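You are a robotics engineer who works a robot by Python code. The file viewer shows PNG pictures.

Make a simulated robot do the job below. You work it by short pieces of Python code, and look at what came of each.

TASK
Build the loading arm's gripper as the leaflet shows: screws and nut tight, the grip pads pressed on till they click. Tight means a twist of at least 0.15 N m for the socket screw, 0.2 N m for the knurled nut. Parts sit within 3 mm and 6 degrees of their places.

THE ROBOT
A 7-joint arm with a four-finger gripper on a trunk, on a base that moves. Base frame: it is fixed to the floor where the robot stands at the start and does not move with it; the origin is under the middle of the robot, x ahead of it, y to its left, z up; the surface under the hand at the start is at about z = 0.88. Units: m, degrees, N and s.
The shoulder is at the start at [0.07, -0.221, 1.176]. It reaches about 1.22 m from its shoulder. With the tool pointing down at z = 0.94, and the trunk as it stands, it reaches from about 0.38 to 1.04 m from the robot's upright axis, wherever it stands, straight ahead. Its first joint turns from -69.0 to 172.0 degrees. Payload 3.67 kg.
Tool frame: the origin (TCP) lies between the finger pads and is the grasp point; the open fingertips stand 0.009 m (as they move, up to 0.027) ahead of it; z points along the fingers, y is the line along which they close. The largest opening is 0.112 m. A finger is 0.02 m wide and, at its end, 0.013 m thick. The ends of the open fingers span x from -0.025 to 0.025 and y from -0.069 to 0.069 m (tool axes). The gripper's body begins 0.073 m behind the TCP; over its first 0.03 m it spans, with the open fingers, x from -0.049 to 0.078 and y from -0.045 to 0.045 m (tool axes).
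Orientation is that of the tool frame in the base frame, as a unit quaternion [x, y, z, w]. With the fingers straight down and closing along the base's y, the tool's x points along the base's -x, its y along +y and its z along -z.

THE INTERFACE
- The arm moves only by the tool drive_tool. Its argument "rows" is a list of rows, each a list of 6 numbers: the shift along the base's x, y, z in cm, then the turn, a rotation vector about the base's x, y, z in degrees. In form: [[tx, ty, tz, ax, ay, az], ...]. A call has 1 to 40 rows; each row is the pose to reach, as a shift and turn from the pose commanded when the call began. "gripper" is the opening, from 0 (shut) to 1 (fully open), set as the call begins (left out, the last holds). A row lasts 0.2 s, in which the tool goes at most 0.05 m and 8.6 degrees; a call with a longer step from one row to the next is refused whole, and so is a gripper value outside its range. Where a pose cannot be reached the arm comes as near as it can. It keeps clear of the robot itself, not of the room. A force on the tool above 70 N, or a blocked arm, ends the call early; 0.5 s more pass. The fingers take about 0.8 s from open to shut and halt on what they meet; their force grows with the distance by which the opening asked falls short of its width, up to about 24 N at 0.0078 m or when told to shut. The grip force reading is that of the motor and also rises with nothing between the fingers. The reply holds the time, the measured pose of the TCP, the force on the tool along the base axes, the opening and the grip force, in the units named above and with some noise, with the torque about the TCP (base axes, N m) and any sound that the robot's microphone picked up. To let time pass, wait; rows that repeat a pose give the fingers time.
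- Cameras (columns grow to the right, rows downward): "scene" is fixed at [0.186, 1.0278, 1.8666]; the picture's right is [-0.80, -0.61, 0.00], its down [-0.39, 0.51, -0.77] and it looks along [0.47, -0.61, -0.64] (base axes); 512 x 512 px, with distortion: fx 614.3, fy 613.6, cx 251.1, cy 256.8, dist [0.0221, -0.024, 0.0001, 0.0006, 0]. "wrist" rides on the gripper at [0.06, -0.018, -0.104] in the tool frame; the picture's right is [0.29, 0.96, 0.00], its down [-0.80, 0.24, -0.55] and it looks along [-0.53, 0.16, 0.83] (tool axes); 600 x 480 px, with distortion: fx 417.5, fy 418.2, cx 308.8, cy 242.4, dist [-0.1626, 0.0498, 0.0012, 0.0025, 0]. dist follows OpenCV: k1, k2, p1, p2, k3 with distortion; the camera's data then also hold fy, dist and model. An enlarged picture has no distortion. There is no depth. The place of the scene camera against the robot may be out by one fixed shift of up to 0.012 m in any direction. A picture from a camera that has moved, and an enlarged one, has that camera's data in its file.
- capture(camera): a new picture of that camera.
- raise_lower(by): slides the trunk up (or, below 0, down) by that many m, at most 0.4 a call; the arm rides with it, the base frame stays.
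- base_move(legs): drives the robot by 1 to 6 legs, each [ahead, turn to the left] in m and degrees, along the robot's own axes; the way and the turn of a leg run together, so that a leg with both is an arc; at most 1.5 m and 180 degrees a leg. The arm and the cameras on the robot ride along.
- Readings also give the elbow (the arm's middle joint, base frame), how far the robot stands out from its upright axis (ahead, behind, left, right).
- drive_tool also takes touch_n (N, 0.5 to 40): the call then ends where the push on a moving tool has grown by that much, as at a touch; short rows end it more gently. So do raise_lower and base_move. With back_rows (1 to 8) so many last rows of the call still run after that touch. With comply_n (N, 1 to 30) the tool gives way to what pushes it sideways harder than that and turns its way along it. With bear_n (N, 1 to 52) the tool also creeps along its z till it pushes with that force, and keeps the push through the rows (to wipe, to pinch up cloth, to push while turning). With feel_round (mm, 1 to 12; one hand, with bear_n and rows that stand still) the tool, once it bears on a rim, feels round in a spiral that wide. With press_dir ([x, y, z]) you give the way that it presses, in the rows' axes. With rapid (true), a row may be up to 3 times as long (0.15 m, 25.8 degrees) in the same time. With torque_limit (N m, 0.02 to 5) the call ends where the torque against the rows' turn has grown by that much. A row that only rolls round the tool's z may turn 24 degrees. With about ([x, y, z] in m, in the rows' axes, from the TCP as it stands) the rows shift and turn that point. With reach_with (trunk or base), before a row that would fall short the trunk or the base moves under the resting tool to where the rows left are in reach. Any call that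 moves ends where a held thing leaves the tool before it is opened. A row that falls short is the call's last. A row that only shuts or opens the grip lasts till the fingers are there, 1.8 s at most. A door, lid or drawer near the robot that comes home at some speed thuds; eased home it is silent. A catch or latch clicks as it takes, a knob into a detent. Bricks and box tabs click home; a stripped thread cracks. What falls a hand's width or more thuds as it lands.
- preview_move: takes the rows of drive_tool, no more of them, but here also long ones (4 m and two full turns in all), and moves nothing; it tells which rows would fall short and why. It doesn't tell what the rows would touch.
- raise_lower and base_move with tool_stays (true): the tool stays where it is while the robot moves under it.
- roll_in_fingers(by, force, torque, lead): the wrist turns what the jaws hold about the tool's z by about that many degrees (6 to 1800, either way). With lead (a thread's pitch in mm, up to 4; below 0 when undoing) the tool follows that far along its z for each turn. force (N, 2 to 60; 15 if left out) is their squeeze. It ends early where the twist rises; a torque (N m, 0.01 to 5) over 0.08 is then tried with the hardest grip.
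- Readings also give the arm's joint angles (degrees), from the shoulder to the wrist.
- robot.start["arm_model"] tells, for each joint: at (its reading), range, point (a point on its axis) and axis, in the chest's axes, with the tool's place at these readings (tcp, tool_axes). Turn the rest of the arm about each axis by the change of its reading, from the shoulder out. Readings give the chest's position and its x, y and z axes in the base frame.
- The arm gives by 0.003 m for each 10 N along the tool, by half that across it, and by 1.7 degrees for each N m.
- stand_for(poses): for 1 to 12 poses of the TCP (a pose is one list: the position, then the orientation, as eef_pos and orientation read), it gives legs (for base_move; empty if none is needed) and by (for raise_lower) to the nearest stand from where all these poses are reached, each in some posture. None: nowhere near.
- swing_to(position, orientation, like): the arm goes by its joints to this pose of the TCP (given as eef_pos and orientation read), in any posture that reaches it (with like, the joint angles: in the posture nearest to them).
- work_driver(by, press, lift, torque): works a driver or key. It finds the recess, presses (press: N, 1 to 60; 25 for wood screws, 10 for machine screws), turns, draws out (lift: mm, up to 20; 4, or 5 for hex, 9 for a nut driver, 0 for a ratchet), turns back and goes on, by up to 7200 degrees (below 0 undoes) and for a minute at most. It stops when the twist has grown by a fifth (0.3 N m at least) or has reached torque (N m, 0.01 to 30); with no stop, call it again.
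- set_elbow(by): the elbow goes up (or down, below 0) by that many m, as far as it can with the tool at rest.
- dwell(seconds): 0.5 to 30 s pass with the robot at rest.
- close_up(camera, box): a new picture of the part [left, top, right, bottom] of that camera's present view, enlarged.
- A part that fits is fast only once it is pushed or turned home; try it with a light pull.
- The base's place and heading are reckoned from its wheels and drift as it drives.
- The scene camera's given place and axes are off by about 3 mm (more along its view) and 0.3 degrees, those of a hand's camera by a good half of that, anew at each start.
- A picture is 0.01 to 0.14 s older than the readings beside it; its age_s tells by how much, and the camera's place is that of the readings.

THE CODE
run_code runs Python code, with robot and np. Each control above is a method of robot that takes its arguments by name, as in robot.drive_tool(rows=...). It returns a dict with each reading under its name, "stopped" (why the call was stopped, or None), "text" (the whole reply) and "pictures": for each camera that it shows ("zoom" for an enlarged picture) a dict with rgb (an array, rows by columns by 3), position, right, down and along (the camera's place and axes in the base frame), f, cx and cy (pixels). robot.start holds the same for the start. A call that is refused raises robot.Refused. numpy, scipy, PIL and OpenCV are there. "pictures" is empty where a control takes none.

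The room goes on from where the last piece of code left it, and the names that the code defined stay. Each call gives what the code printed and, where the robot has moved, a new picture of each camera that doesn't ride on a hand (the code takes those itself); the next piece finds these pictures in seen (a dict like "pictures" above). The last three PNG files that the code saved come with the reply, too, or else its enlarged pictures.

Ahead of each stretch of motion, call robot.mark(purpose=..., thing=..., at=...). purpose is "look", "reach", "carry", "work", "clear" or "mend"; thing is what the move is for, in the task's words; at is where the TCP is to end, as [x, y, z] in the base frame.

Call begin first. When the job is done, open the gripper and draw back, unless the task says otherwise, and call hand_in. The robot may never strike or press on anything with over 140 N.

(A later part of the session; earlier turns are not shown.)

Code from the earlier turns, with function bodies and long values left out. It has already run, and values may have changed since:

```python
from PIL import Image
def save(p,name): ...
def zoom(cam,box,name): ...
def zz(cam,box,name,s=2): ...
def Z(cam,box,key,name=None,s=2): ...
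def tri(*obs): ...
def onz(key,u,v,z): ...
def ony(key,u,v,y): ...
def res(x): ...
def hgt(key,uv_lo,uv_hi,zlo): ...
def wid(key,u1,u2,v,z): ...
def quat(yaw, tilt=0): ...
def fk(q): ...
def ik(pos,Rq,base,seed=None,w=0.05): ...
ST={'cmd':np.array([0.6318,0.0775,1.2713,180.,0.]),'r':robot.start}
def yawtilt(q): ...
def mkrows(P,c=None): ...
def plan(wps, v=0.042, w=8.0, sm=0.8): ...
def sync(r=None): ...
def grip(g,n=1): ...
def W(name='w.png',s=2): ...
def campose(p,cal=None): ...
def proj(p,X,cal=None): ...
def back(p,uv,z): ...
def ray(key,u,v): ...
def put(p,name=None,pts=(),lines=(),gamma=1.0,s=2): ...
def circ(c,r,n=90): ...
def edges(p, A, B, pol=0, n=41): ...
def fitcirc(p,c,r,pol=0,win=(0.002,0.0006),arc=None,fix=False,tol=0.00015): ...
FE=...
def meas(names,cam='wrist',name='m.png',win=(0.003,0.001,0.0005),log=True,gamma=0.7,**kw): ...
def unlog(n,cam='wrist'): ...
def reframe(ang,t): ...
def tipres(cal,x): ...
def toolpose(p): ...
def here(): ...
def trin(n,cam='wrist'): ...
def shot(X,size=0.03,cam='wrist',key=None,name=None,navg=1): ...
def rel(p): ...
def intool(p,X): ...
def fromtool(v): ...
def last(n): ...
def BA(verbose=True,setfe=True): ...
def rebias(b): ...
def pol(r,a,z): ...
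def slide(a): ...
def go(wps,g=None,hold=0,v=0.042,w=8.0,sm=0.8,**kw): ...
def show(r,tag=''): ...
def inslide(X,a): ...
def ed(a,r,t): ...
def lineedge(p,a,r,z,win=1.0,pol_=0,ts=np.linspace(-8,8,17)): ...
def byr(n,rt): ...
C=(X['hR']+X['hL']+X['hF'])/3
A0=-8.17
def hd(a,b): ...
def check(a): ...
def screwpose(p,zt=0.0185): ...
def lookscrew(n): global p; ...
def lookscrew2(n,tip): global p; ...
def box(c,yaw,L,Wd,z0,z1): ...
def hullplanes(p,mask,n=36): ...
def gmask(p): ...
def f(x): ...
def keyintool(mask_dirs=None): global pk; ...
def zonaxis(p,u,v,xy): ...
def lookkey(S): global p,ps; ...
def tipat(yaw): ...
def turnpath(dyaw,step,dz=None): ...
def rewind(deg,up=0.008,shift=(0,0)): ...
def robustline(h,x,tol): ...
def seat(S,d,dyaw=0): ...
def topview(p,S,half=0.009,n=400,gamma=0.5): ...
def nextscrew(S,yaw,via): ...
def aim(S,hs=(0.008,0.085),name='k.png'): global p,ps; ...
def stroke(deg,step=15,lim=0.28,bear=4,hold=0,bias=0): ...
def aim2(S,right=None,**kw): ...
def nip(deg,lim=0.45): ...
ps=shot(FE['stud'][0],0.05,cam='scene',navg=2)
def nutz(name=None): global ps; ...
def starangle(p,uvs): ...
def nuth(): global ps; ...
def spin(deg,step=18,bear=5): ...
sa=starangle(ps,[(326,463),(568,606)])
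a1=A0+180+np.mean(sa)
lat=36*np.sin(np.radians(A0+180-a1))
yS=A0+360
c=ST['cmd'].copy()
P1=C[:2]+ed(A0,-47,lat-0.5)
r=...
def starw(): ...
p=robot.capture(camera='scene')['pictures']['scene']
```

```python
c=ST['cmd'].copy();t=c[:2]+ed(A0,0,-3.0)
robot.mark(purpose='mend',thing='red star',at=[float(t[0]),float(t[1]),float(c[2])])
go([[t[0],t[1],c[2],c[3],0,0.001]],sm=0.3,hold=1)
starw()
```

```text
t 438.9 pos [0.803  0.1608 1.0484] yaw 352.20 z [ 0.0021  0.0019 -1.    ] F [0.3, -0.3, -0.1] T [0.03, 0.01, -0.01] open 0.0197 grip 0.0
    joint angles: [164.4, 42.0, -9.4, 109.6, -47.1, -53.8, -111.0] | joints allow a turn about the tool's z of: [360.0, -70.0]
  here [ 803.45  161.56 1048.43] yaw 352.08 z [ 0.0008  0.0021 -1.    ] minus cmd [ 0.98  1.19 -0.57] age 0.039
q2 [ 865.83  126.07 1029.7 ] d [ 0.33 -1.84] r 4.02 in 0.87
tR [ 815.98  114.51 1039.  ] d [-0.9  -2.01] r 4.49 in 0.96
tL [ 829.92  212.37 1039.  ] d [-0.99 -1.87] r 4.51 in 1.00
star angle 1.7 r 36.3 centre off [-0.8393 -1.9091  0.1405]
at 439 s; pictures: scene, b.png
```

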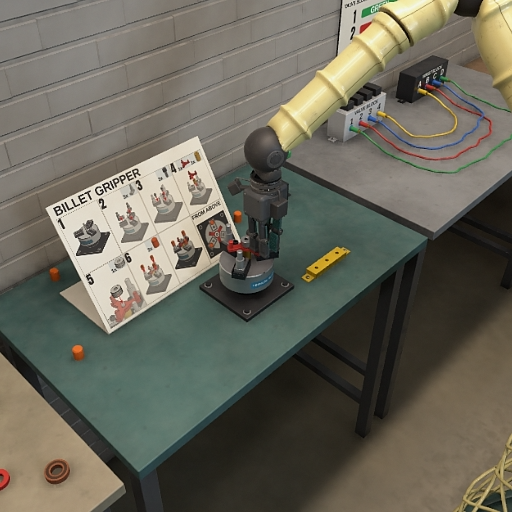

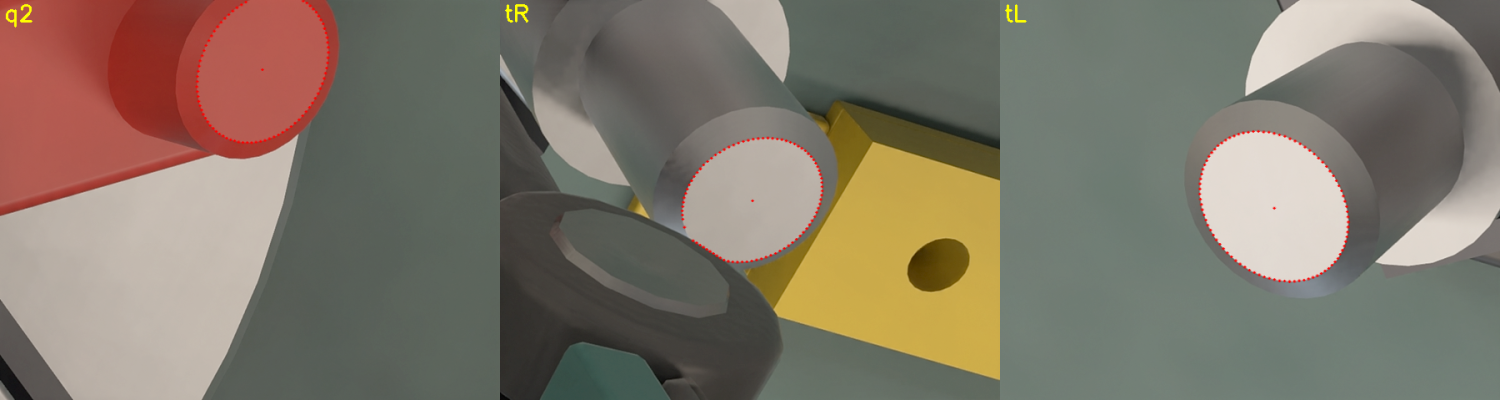

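```python
c=ST['cmd'].copy();t=c[:2]+ed(A0,0,4.0)
robot.mark(purpose='reach',thing='knurled nut',at=[float(C[0]),float(C[1]),1.060])
go([[t[0],t[1],c[2]+0.001,c[3],0,0.004],[t[0]+0.002,t[1],1.066,c[3],0,0.012]],sm=0.4)
go([[C[0]-0.012,C[1],1.066,366,0,0.02],[C[0],C[1],1.060,372,0,0.01]],g=0.002,hold=1,sm=0.6)
t,R=here();meas(['stud','q0','q2','tF'],name='b.png');W('w.png');nuth()
```

```text
t 440.0 pos [0.8057 0.1639 1.0639] yaw 352.09 z [ 0.0023  0.0039 -1.    ] F [0.6, -0.3, 0.3] T [-0.01, 0.01, 0.01] open 0.0197 grip 0.1
    joint angles: [165.3, 41.6, -9.0, 108.8, -46.2, -55.4, -111.6] | joints allow a turn about the tool's z of: [360.0, -70.0]
 t 441.5 pos [0.8529 0.1624 1.0575] yaw 11.93 z [ 0.0042 -0.0016 -1.    ] F [-0.4, -0.8, 0.1] T [-0.03, -0.01, 0.03] open 0.0 grip 19.6
    joint angles: [162.4, 47.1, -5.2, 102.5, -50.5, -60.2, -132.3] | joints allow a turn about the tool's z of: [360.0, -50.0]
  here [ 852.41  161.65 1058.3 ] yaw 12.17 z [ 0.0031  0.0009 -1.    ] minus cmd [ 0.3   0.32 -1.7 ] age 0.03
stud [ 852.83  164.09 1023.91] d [0.56 2.76] r 2.83 in 0.42
q0 [ 873.05  188.84 1029.7 ] d [-1.31 -0.8 ] r 4.05 in 1.00
q2 [ 865.57  126.14 1029.7 ] d [ 0.08 -1.77] r 4.41 in 0.53
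tF [ 908.68  152.14 1038.98] d [-0.16 -1.42] r 4.56 in 1.00
nut bottom over star 1.60 mm
at 442 s; pictures: scene, b.png, w.png
```

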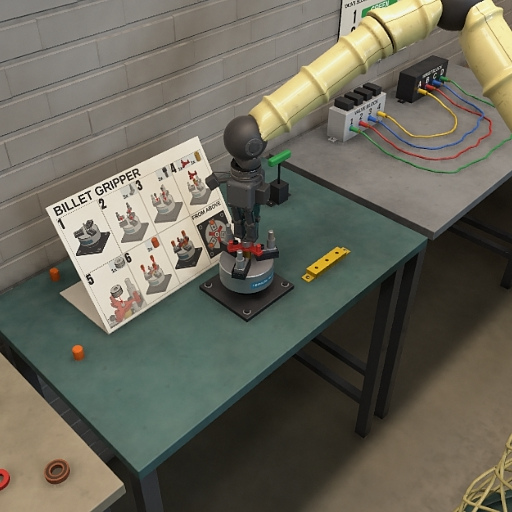

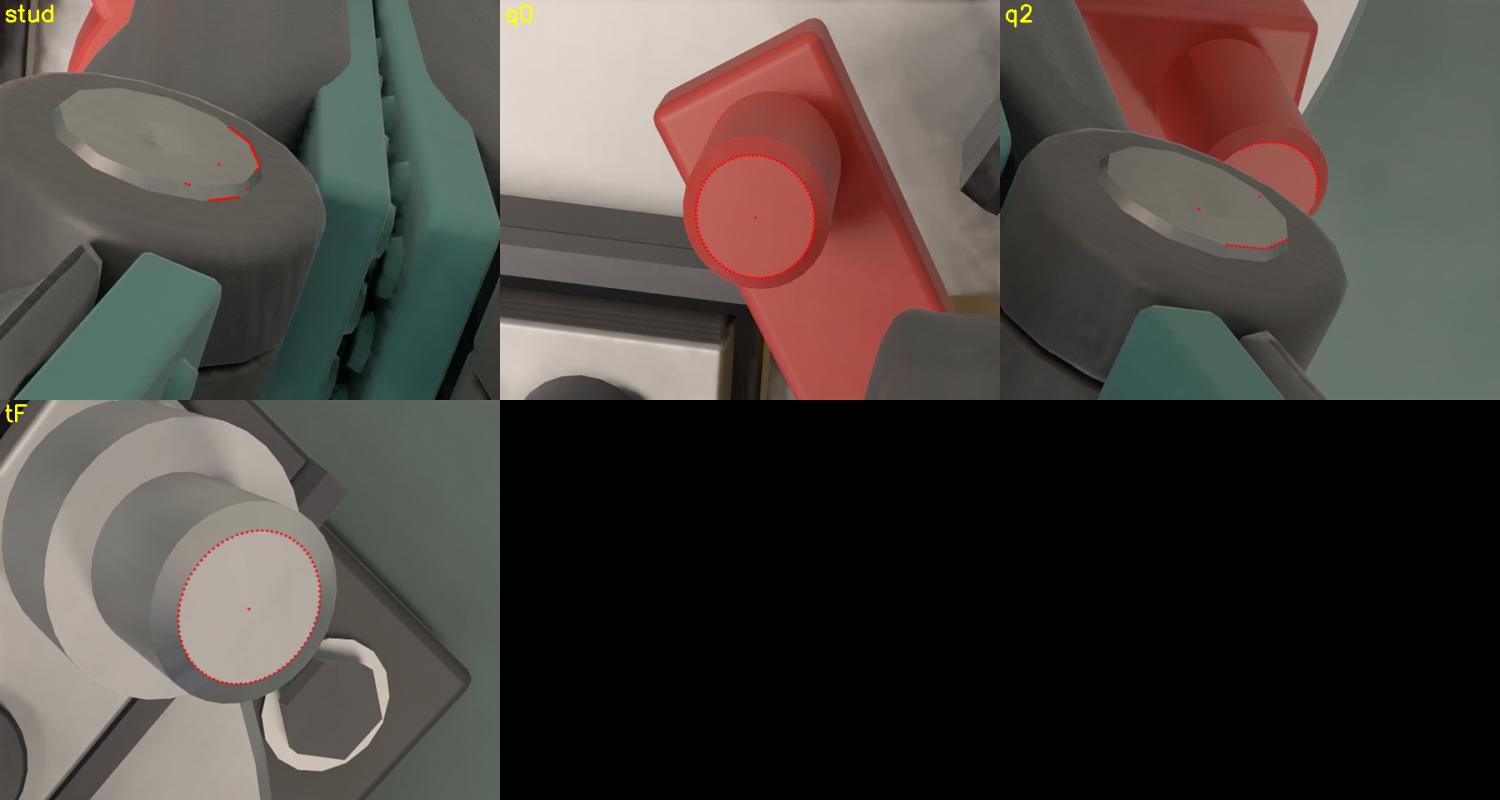

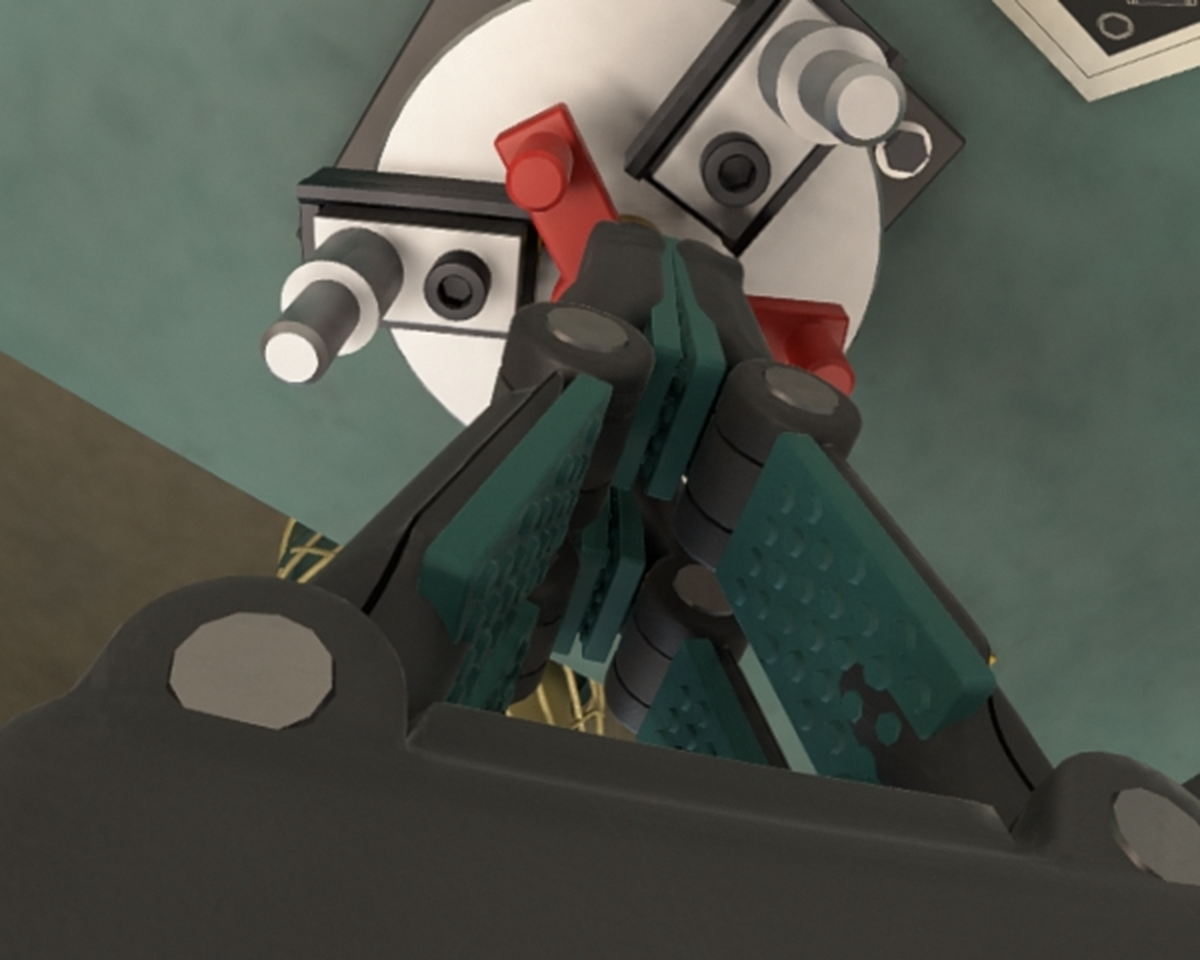

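```python
for n in ['stud','q0','q2','tF']: unlog(n)
robot.mark(purpose='work',thing='knurled nut',at=[float(C[0]),float(C[1]),1.054])
c=ST['cmd'].copy();r=go([[c[0]-0.0003,c[1]-0.0012,c[2]-0.002,c[3],0,0.003],[c[0]-0.0003,c[1]-0.0012,c[2]-0.009,c[3],0,0.003]],sm=0.1,touch_n=3)
r=stroke(360,step=18,lim=0.12,bear=5);nuth();put(ps,'a.png');print(ST['cmd'])
```

```text
t 442.8 pos [0.8535 0.1608 1.0544] yaw 11.82 z [ 0.004   0.0004 -1.    ] F [0.2, 0.4, -0.1] T [0.0, -0.03, -0.01] open 0.0 grip 19.6
    joint angles: [162.3, 47.2, -5.4, 102.6, -50.6, -59.9, -132.3] | joints allow a turn about the tool's z of: [360.0, -50.0] | stopped in row 4: the force on the tool changed by as much as was asked; the commanded pose now lies on the row's line, as far along as the tool got
stroke t 448.2 pos [0.8532 0.1608 1.054 ] yaw 12.06 z [ 0.0016  0.0042 -1.    ] F [0.8, -1.7, 5.1] T [-0.1, 0.0, 0.02] open 0.0 grip 19.6
    joint angles: [125.7, -9.7, -60.9, 102.5, 57.1, -64.8, 145.1] | joints allow a turn about the tool's z of: [30.0, -360.0]
nut bottom over star 0.75 mm
[ 0.8518  0.1601  1.0525 12.      0.    ]
at 448 s; pictures: scene, a.png
```

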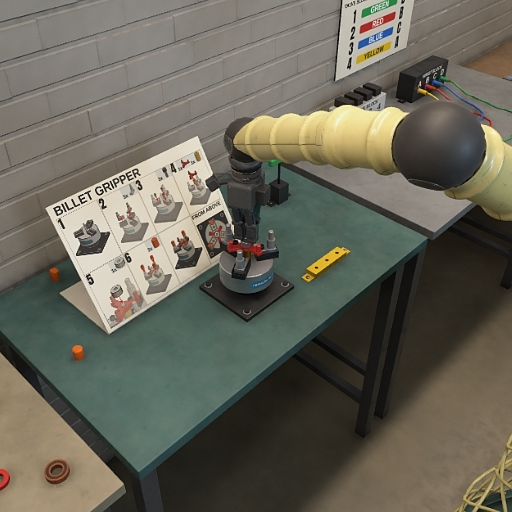

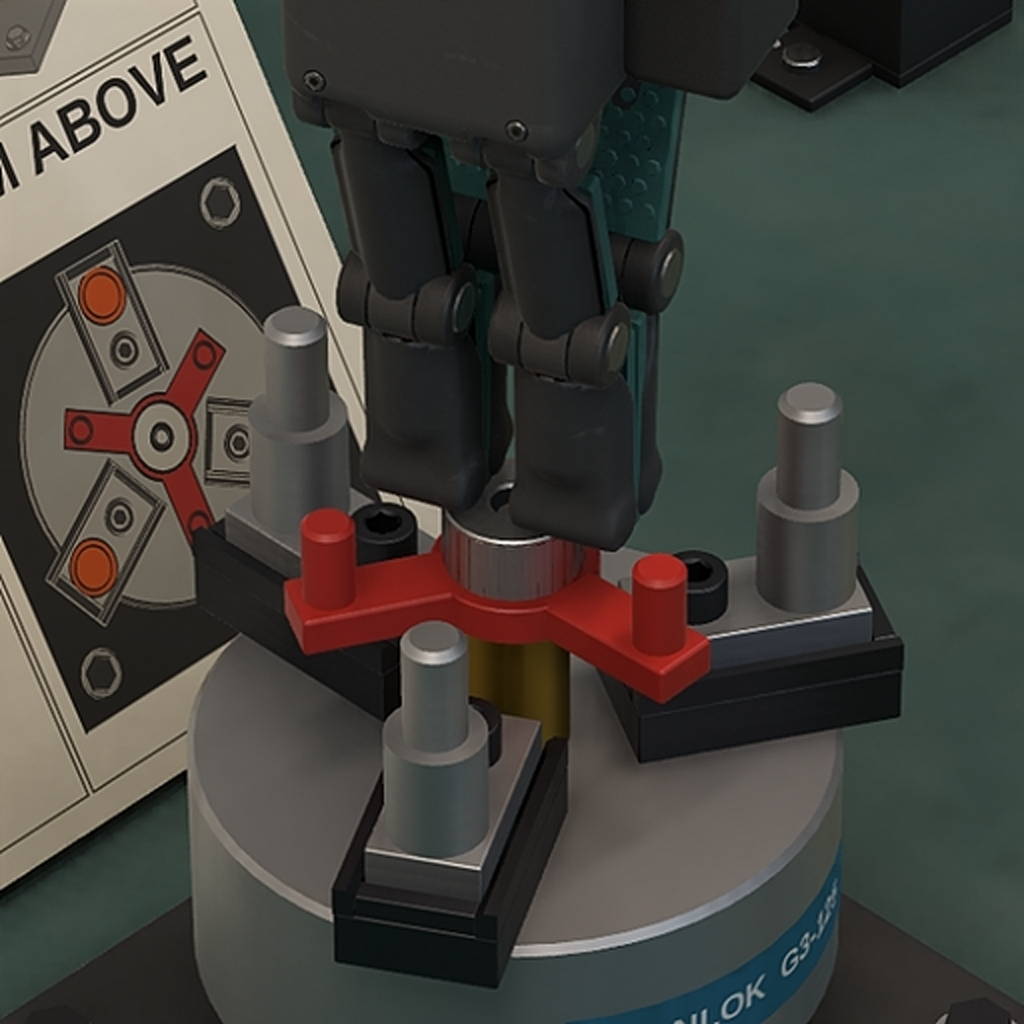

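```python
rewind(360,up=0.007);here();meas(['q0','tF','tL'],name='b.png')
for n in ['q0','tF','tL']: unlog(n)
```

```text
rewind t 452.8 pos [0.8547 0.1605 1.0584] yaw 12.29 z [-0.0022  0.0018 -1.    ] F [0.4, 0.3, -0.5] T [-0.01, -0.04, 0.0] open 0.0 grip 19.7
    mean force: [-0.39, -0.1, 0.21] | joint angles: [162.5, 48.0, -4.7, 102.3, -51.1, -60.9, -132.3] | joints allow a turn about the tool's z of: [360.0, -50.0]
  here [ 853.74  160.54 1060.18] yaw 12.44 z [-0.0009  0.0023 -1.    ] minus cmd [1.93 0.41 0.71] age 0.03
q0 [ 870.97  188.95 1029.7 ] d [-3.39 -0.68] r 4.04 in 1.00
tF [ 906.5   152.4  1038.98] d [-2.33 -1.15] r 4.54 in 1.00
tL [ 828.07  213.37 1039.  ] d [-2.84 -0.87] r 4.53 in 1.00
at 453 s; pictures: scene, b.png
```

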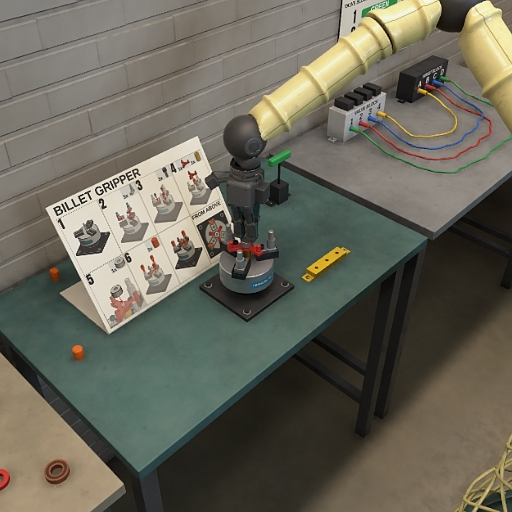

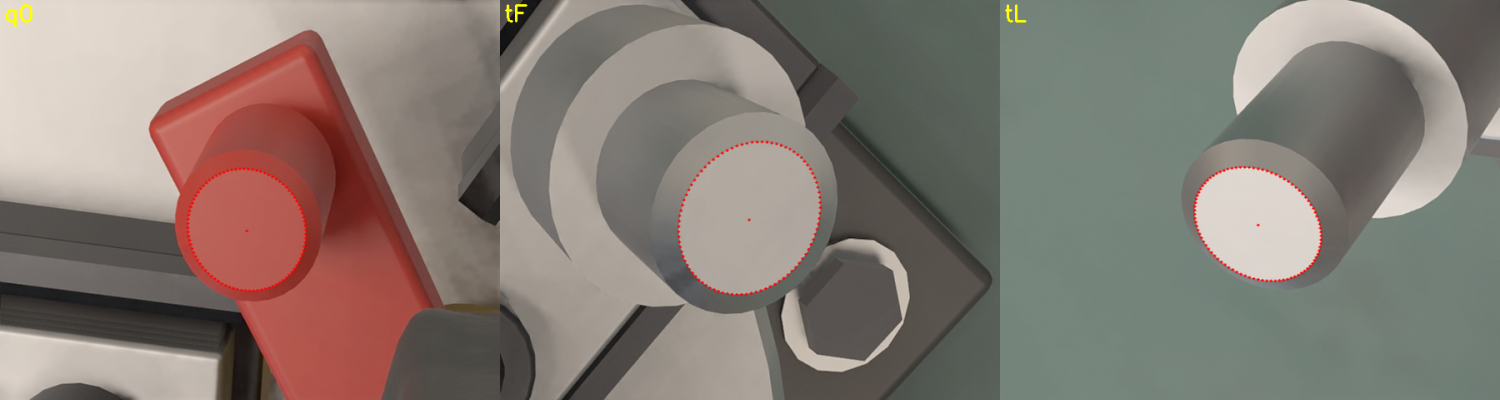

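```python
c=ST['cmd'].copy();r=go([[c[0]-0.0010,c[1],c[2]-0.002,c[3],0,0.003],[c[0]-0.0010,c[1],c[2]-0.009,c[3],0,0.003]],sm=0.1,touch_n=3)
r=stroke(360,step=18,lim=0.12,bear=5);nuth();put(ps,'a.png');print(ST['cmd'])
```

```text
t 454.2 pos [0.8531 0.1627 1.0544] yaw 12.06 z [-0.0002  0.002  -1.    ] F [-0.9, 0.5, 1.0] T [0.02, 0.0, 0.0] open 0.0 grip 19.8
    joint angles: [162.2, 47.9, -4.8, 102.5, -51.2, -60.4, -132.0] | joints allow a turn about the tool's z of: [360.0, -50.0] | stopped in row 4: the force on the tool changed by as much as was asked; the commanded pose now lies on the row's line, as far along as the tool got
stroke t 460.0 pos [0.8531 0.1627 1.0542] yaw 12.05 z [ 0.0016  0.0042 -1.    ] F [0.2, -0.2, 4.0] T [-0.04, 0.06, 0.04] open 0.0 grip 19.3
    joint angles: [126.0, -9.6, -60.5, 102.5, 56.8, -64.5, 145.5] | joints allow a turn about the tool's z of: [30.0, -360.0]
nut bottom over star 0.60 mm
[ 0.8508  0.1601  1.053  12.      0.    ]
at 460 s; pictures: scene, a.png
```

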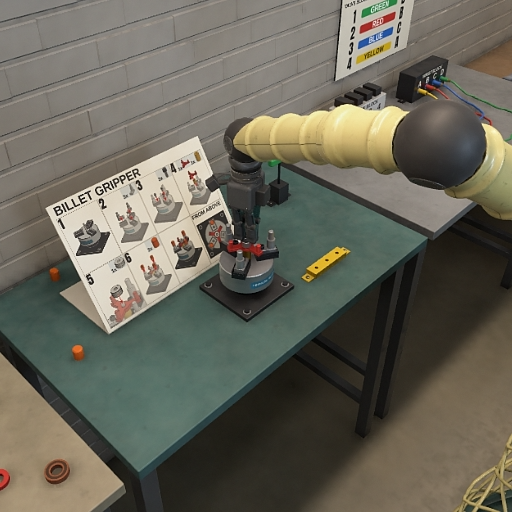

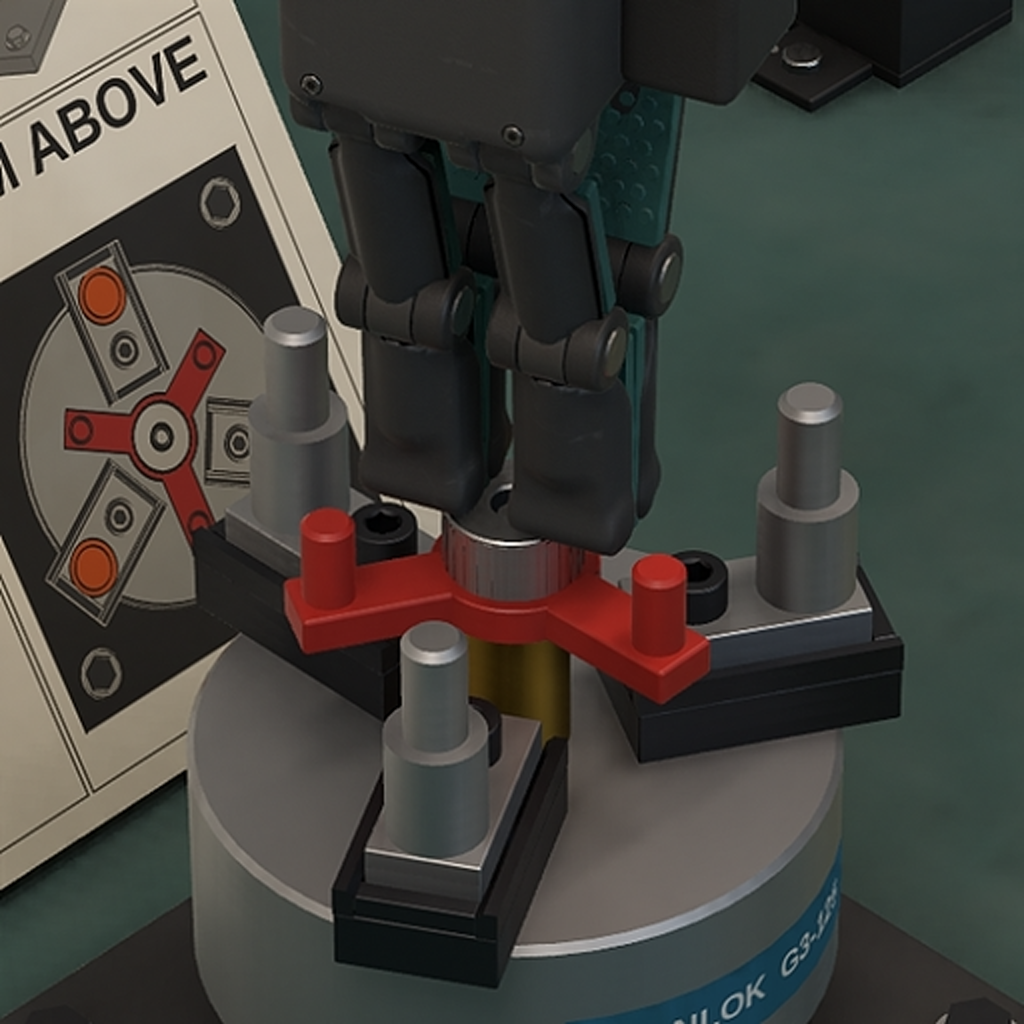

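```python
KT=np.array([0.017,0,0.0225]);Y0=111.83+1.7+8
tg=C[:2]-ed(Y0,17,0)
robot.mark(purpose='reach',thing='knurled nut',at=[float(tg[0]),float(tg[1]),1.044])
c=ST['cmd'].copy()
go([[c[0],c[1],1.064,c[3],0,0.008]],sm=0.3)
c=ST['cmd'].copy()
go([[c[0],c[1],1.071,c[3]+20,0],[tg[0]*0.7+c[0]*0.3,tg[1]*0.7+c[1]*0.3,1.071,Y0-22,0],[tg[0]-0.001,tg[1]-0.0005,1.061,Y0,0]],g=0.032,hold=1,sm=0.6)
t,R=here();meas(['stud','tL','q0','q1'],name='b.png');W('w.png')
```

```text
t 460.8 pos [0.8518 0.1615 1.0635] yaw 12.29 z [-0.0006  0.006  -1.    ] F [-0.8, -0.2, 0.3] T [0.03, -0.02, 0.0] open 0.0 grip 19.4
    joint angles: [126.6, -9.8, -60.8, 102.4, 56.1, -65.1, 145.6] | joints allow a turn about the tool's z of: [30.0, -360.0]
 t 464.3 pos [0.8626 0.1471 1.0581] yaw 121.85 z [-0.0037 -0.0025 -1.    ] F [0.4, -0.1, 0.7] T [-0.02, 0.0, 0.02] open 0.032 grip 0.3
    joint angles: [141.5, 3.6, -43.0, 101.7, 30.1, -50.5, 53.4] | joints allow a turn about the tool's z of: [140.0, -300.0]
  here [ 861.88  146.98 1060.28] yaw 121.84 z [-0.0013 -0.0033 -1.    ] minus cmd [ 1.88  0.64 -0.72] age 0.031
stud [ 850.71  159.42 1023.91] d [-1.56 -1.9 ] r 3.03 in 1.00
tL [ 832.56  215.52 1039.  ] d [1.64 1.27] r 4.42 in 0.31
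q0 [ 872.81  188.42 1029.7 ] d [-1.55 -1.21] r 4.43 in 0.51
q1 [ 814.7   163.01 1029.7 ] d [-1.77 -3.44] r 4.06 in 1.00
at 464 s; pictures: scene, b.png, w.png
```

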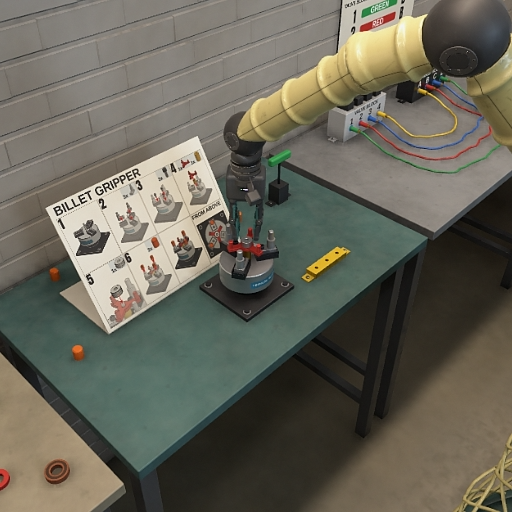

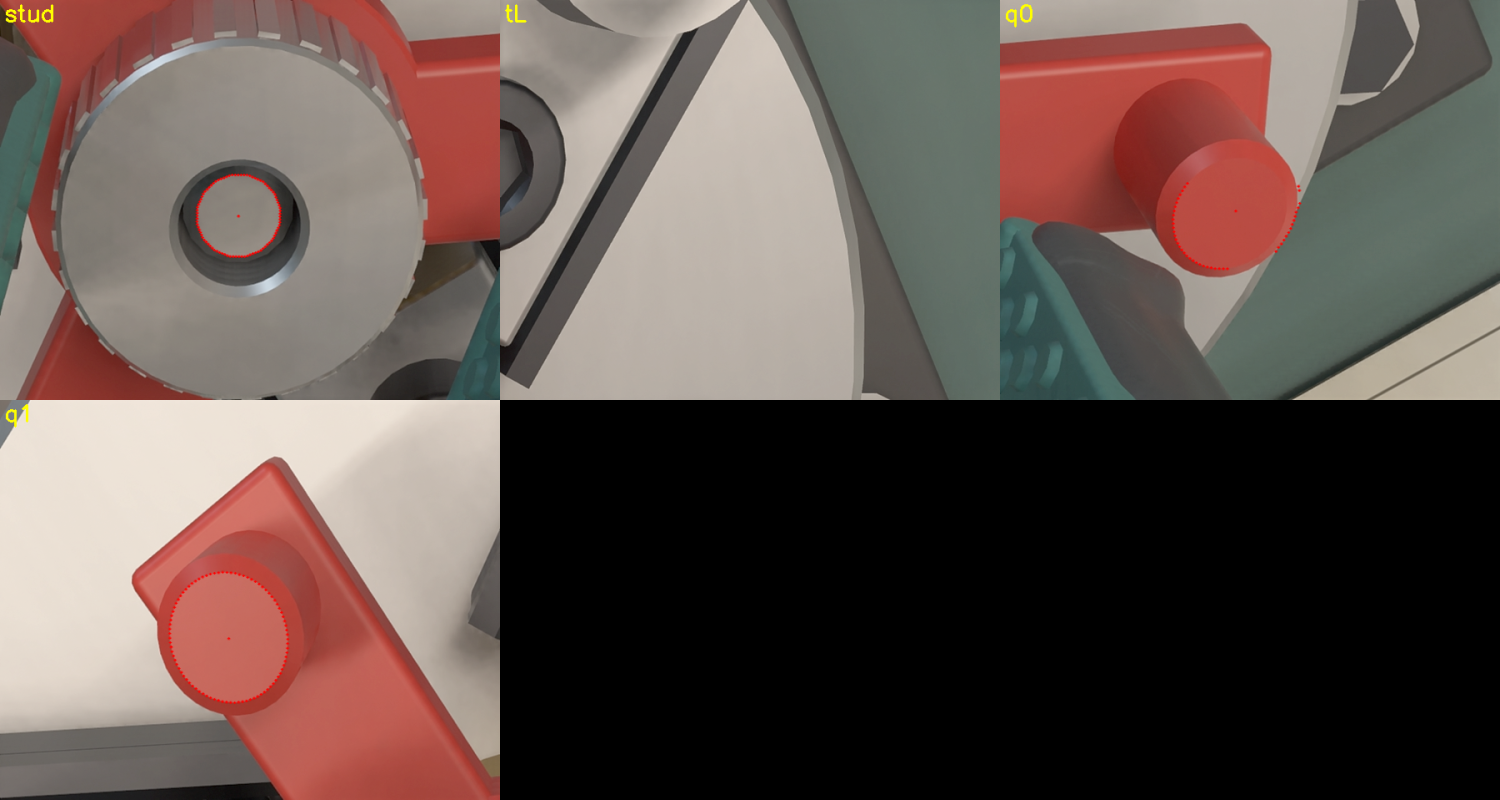

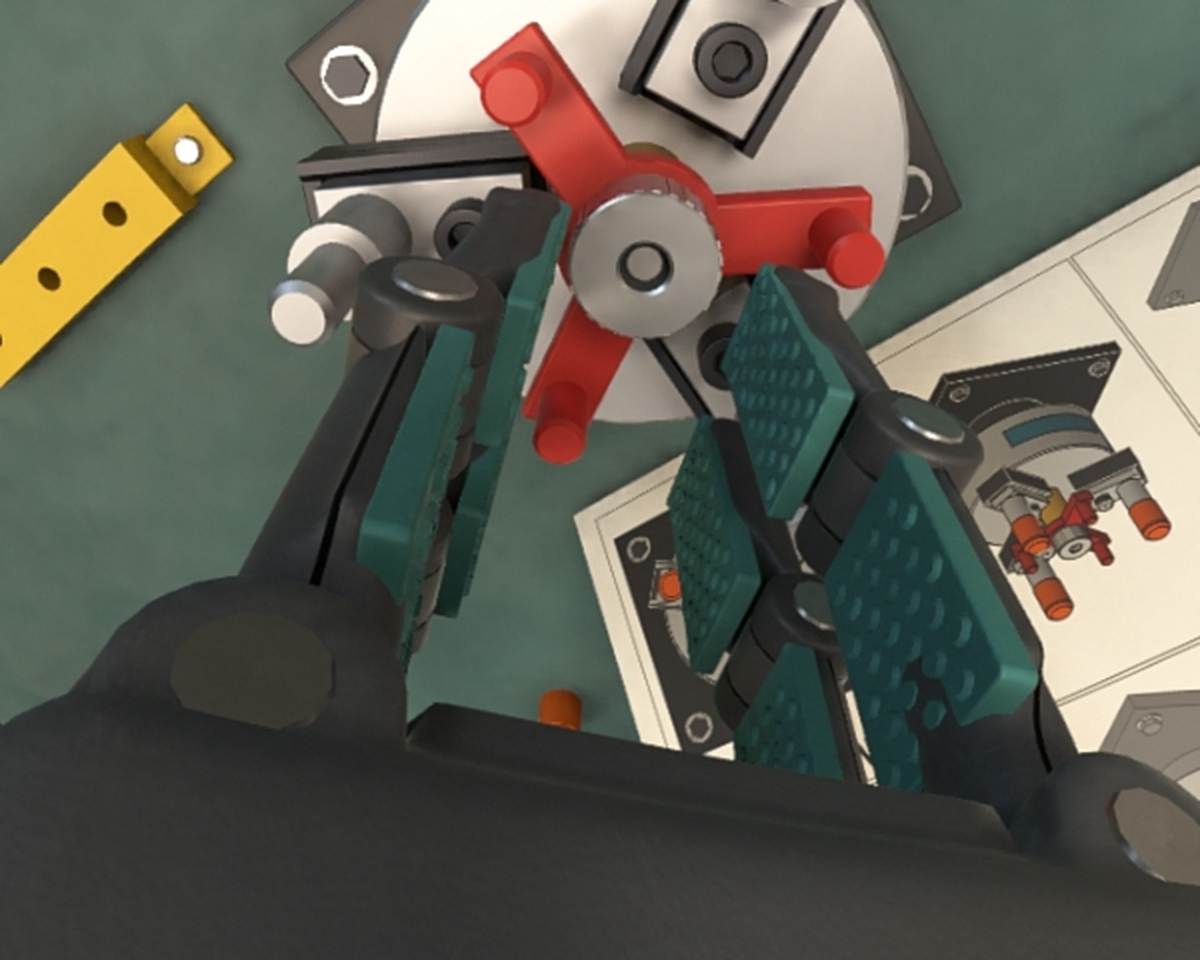

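```python
for n in ['stud','tL','q0','q1']: unlog(n)
for k in range(3): FE['q%d'%k][0]=pol(0.036,A0+60+120*k+1.7,1.0297)
c=ST['cmd'].copy()
r=go([[c[0]-0.0005,c[1]-0.001,1.057,c[3],0,0.005],[c[0]-0.0005,c[1]-0.001,1.045,c[3],0,0.005]],sm=0.3,touch_n=4,hold=1)
def nutview(name='b.png'):
    t,R=here();meas(['stud','q2','tR'],name=name,win=(0.003,0.001,0.0004))
    out={}
    for n in ['stud','q2','tR']:
        x,l=last(n);out[n]=intool(l['p'],x)*1e3;print(n,'in tool',np.round(out[n],1))
    a,b,q=[last(n)[0] for n in ('stud','tR','q2')]
    print('star ang rough',(hd(a,q)-hd(a,b)-60+180)%360-180, 'rR',np.linalg.norm((a-b)[:2])*1e3,'rq',np.linalg.norm((a-q)[:2])*1e3)
    for n in ['stud','q2','tR']: unlog(n)
    return out
nutview();W('w.png');nuth();put(ps,'a.png')
```

```text
t 465.7 pos [0.8612 0.1474 1.0422] yaw 121.75 z [-0.0047 -0.0043 -1.    ] F [-0.2, 0.1, -0.1] T [-0.02, 0.01, 0.02] open 0.032 grip 0.1
    joint angles: [140.7, 4.3, -42.4, 102.2, 30.5, -49.0, 53.1] | joints allow a turn about the tool's z of: [140.0, -300.0]
  here [ 861.78  146.92 1043.47] yaw 121.76 z [-0.0026 -0.0023 -1.    ] minus cmd [ 2.28  1.58 -1.53] age 0.035
stud [ 850.64  159.37 1023.91] d [-1.62 -1.95] r 3.03 in 1.00
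q2 [ 865.43  125.11 1029.7 ] d [-1.05 -3.22] r 4.14 in 0.64
tR [ 814.88  113.65 1039.  ] d [-2.   -2.87] r 4.56 in 1.00
stud in tool [16.6 -0.1 21.1]
q2 in tool [-20.3  -5.5  15.3]
tR in tool [ -3.5 -54.6   6.2]
star ang rough 1.3665905925940365 rR 58.04935378701874 rq 37.319918536951235
nut bottom over star 0.60 mm
at 466 s; pictures: scene, b.png, w.png, a.png
```

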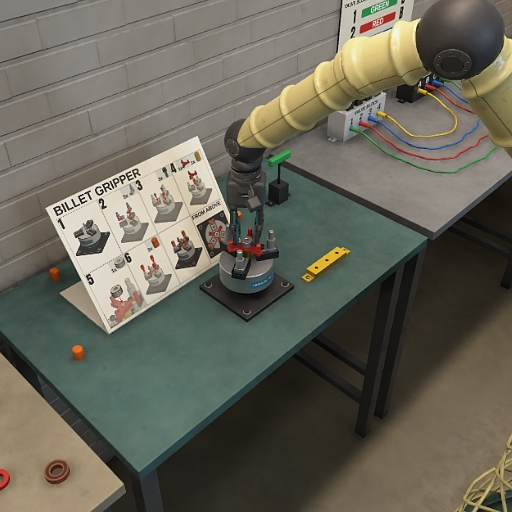

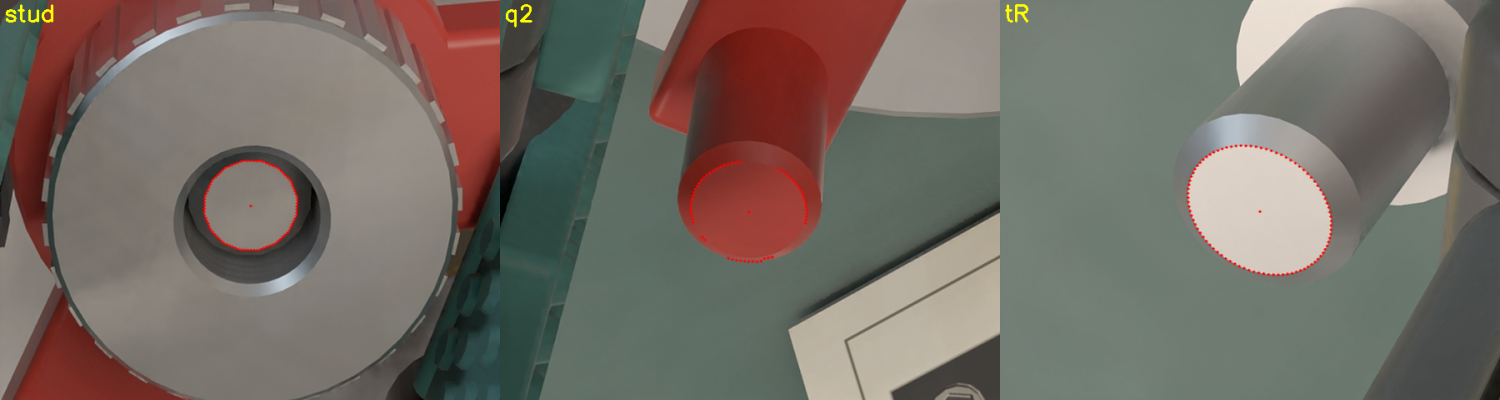

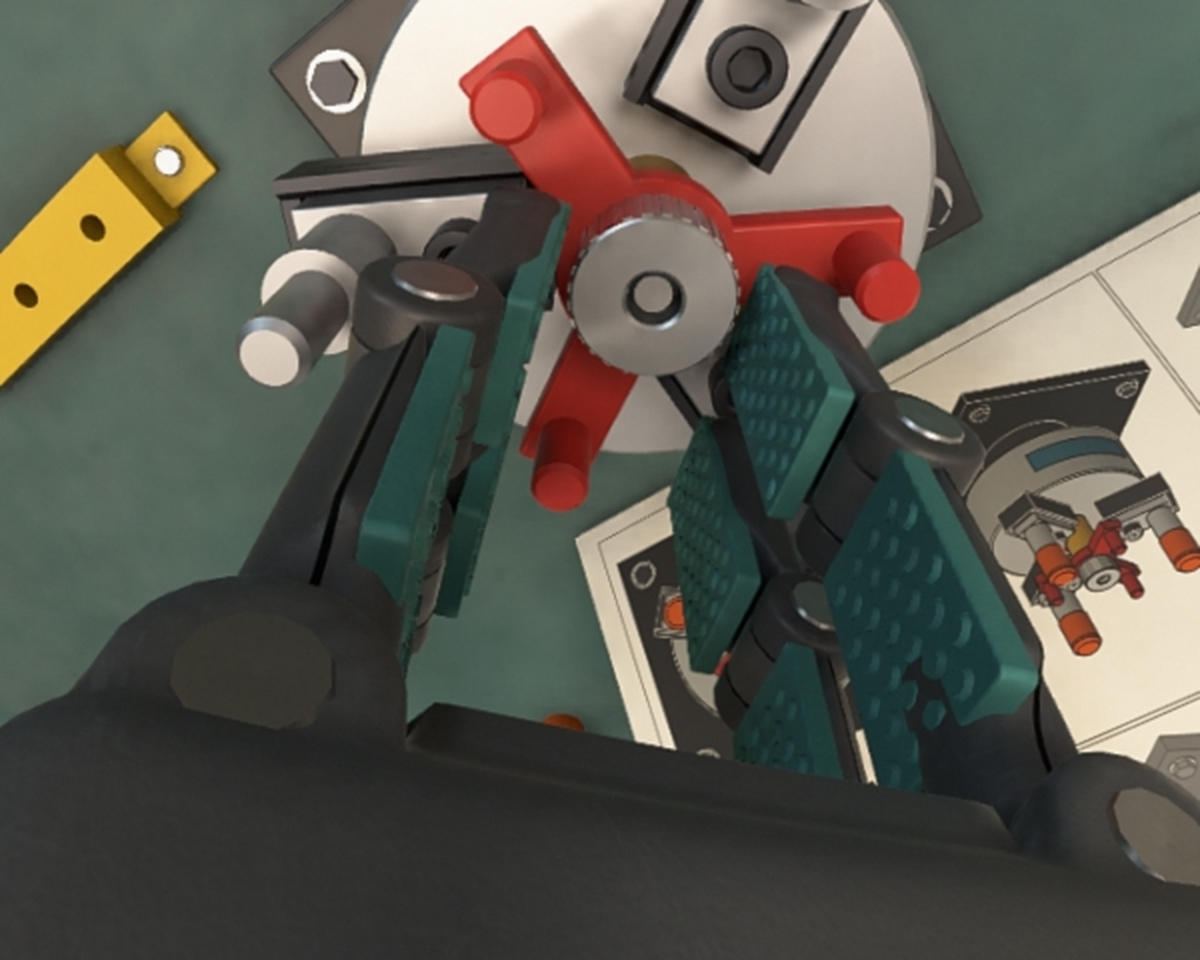

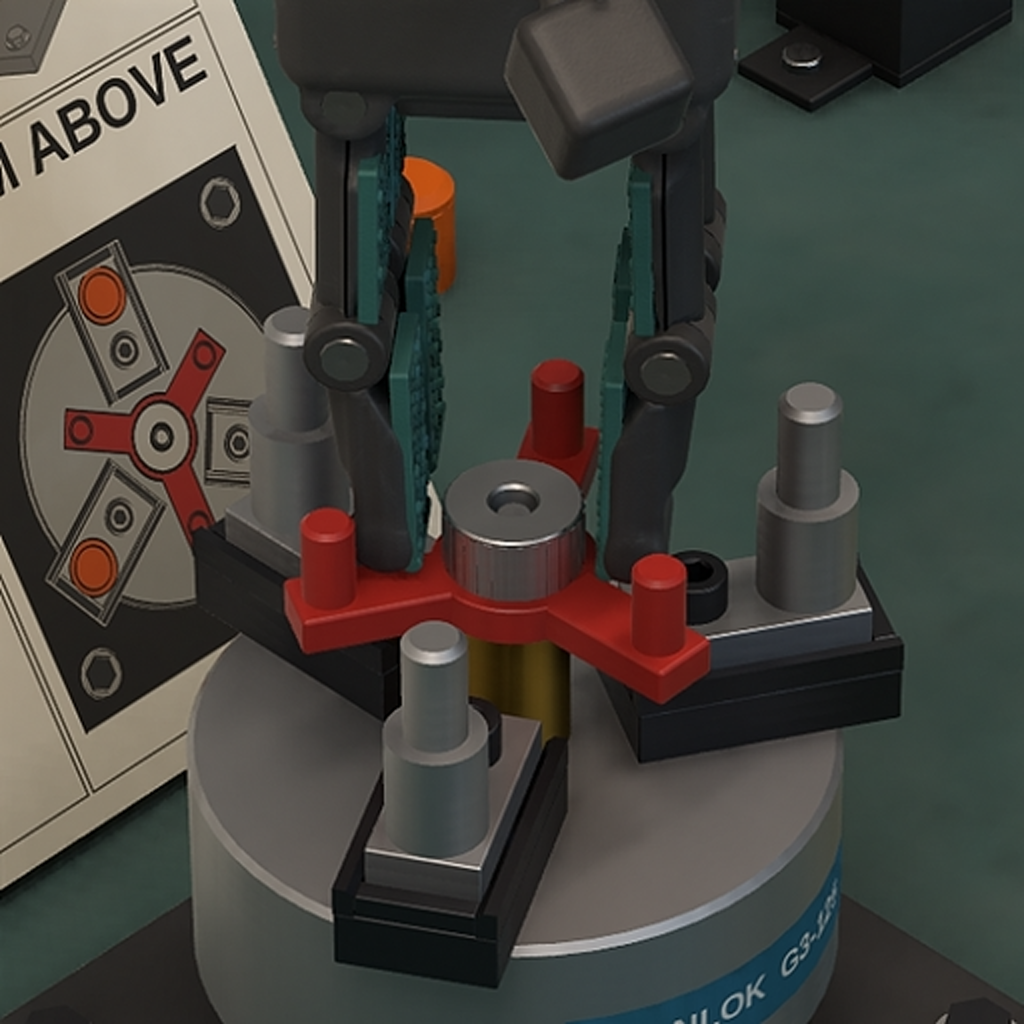

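```python
c=ST['cmd'];robot.mark(purpose='work',thing='knurled nut',at=[float(x) for x in c[:3]])
r=grip(0.0185,2);nutview();W('w.png');nuth();put(ps,'a.png')
```

```text
grip t 466.5 pos [0.8609 0.1471 1.042 ] yaw 121.75 z [-0.0019 -0.0035 -1.    ] F [0.4, -1.6, 0.4] T [0.01, -0.04, 0.0] open 0.0259 grip 21.2
    mean force: [0.72, 0.09, 0.13] | joint angles: [140.7, 4.3, -42.4, 102.2, 30.5, -48.9, 53.1] | joints allow a turn about the tool's z of: [140.0, -300.0]
  here [ 861.62  146.69 1043.26] yaw 121.75 z [-0.0022 -0.0016 -1.    ] minus cmd [ 2.12  1.35 -1.74] age 0.037
stud [ 851.01  159.58 1023.91] d [-1.25 -1.75] r 3.04 in 1.00
q2 [ 865.81  125.15 1029.7 ] d [-0.68 -3.17] r 4.17 in 0.57
tR [ 815.2   113.82 1039.  ] d [-1.68 -2.7 ] r 4.56 in 1.00
stud in tool [16.6  0.3 21.1]
q2 in tool [-20.5  -5.2  15.3]
tR in tool [ -3.5 -54.2   6.1]
star ang rough 1.3052630498728206 rR 58.1040713194927 rq 37.47009054913037
nut bottom over star 0.60 mm
at 467 s; pictures: scene, b.png, w.png, a.png
```

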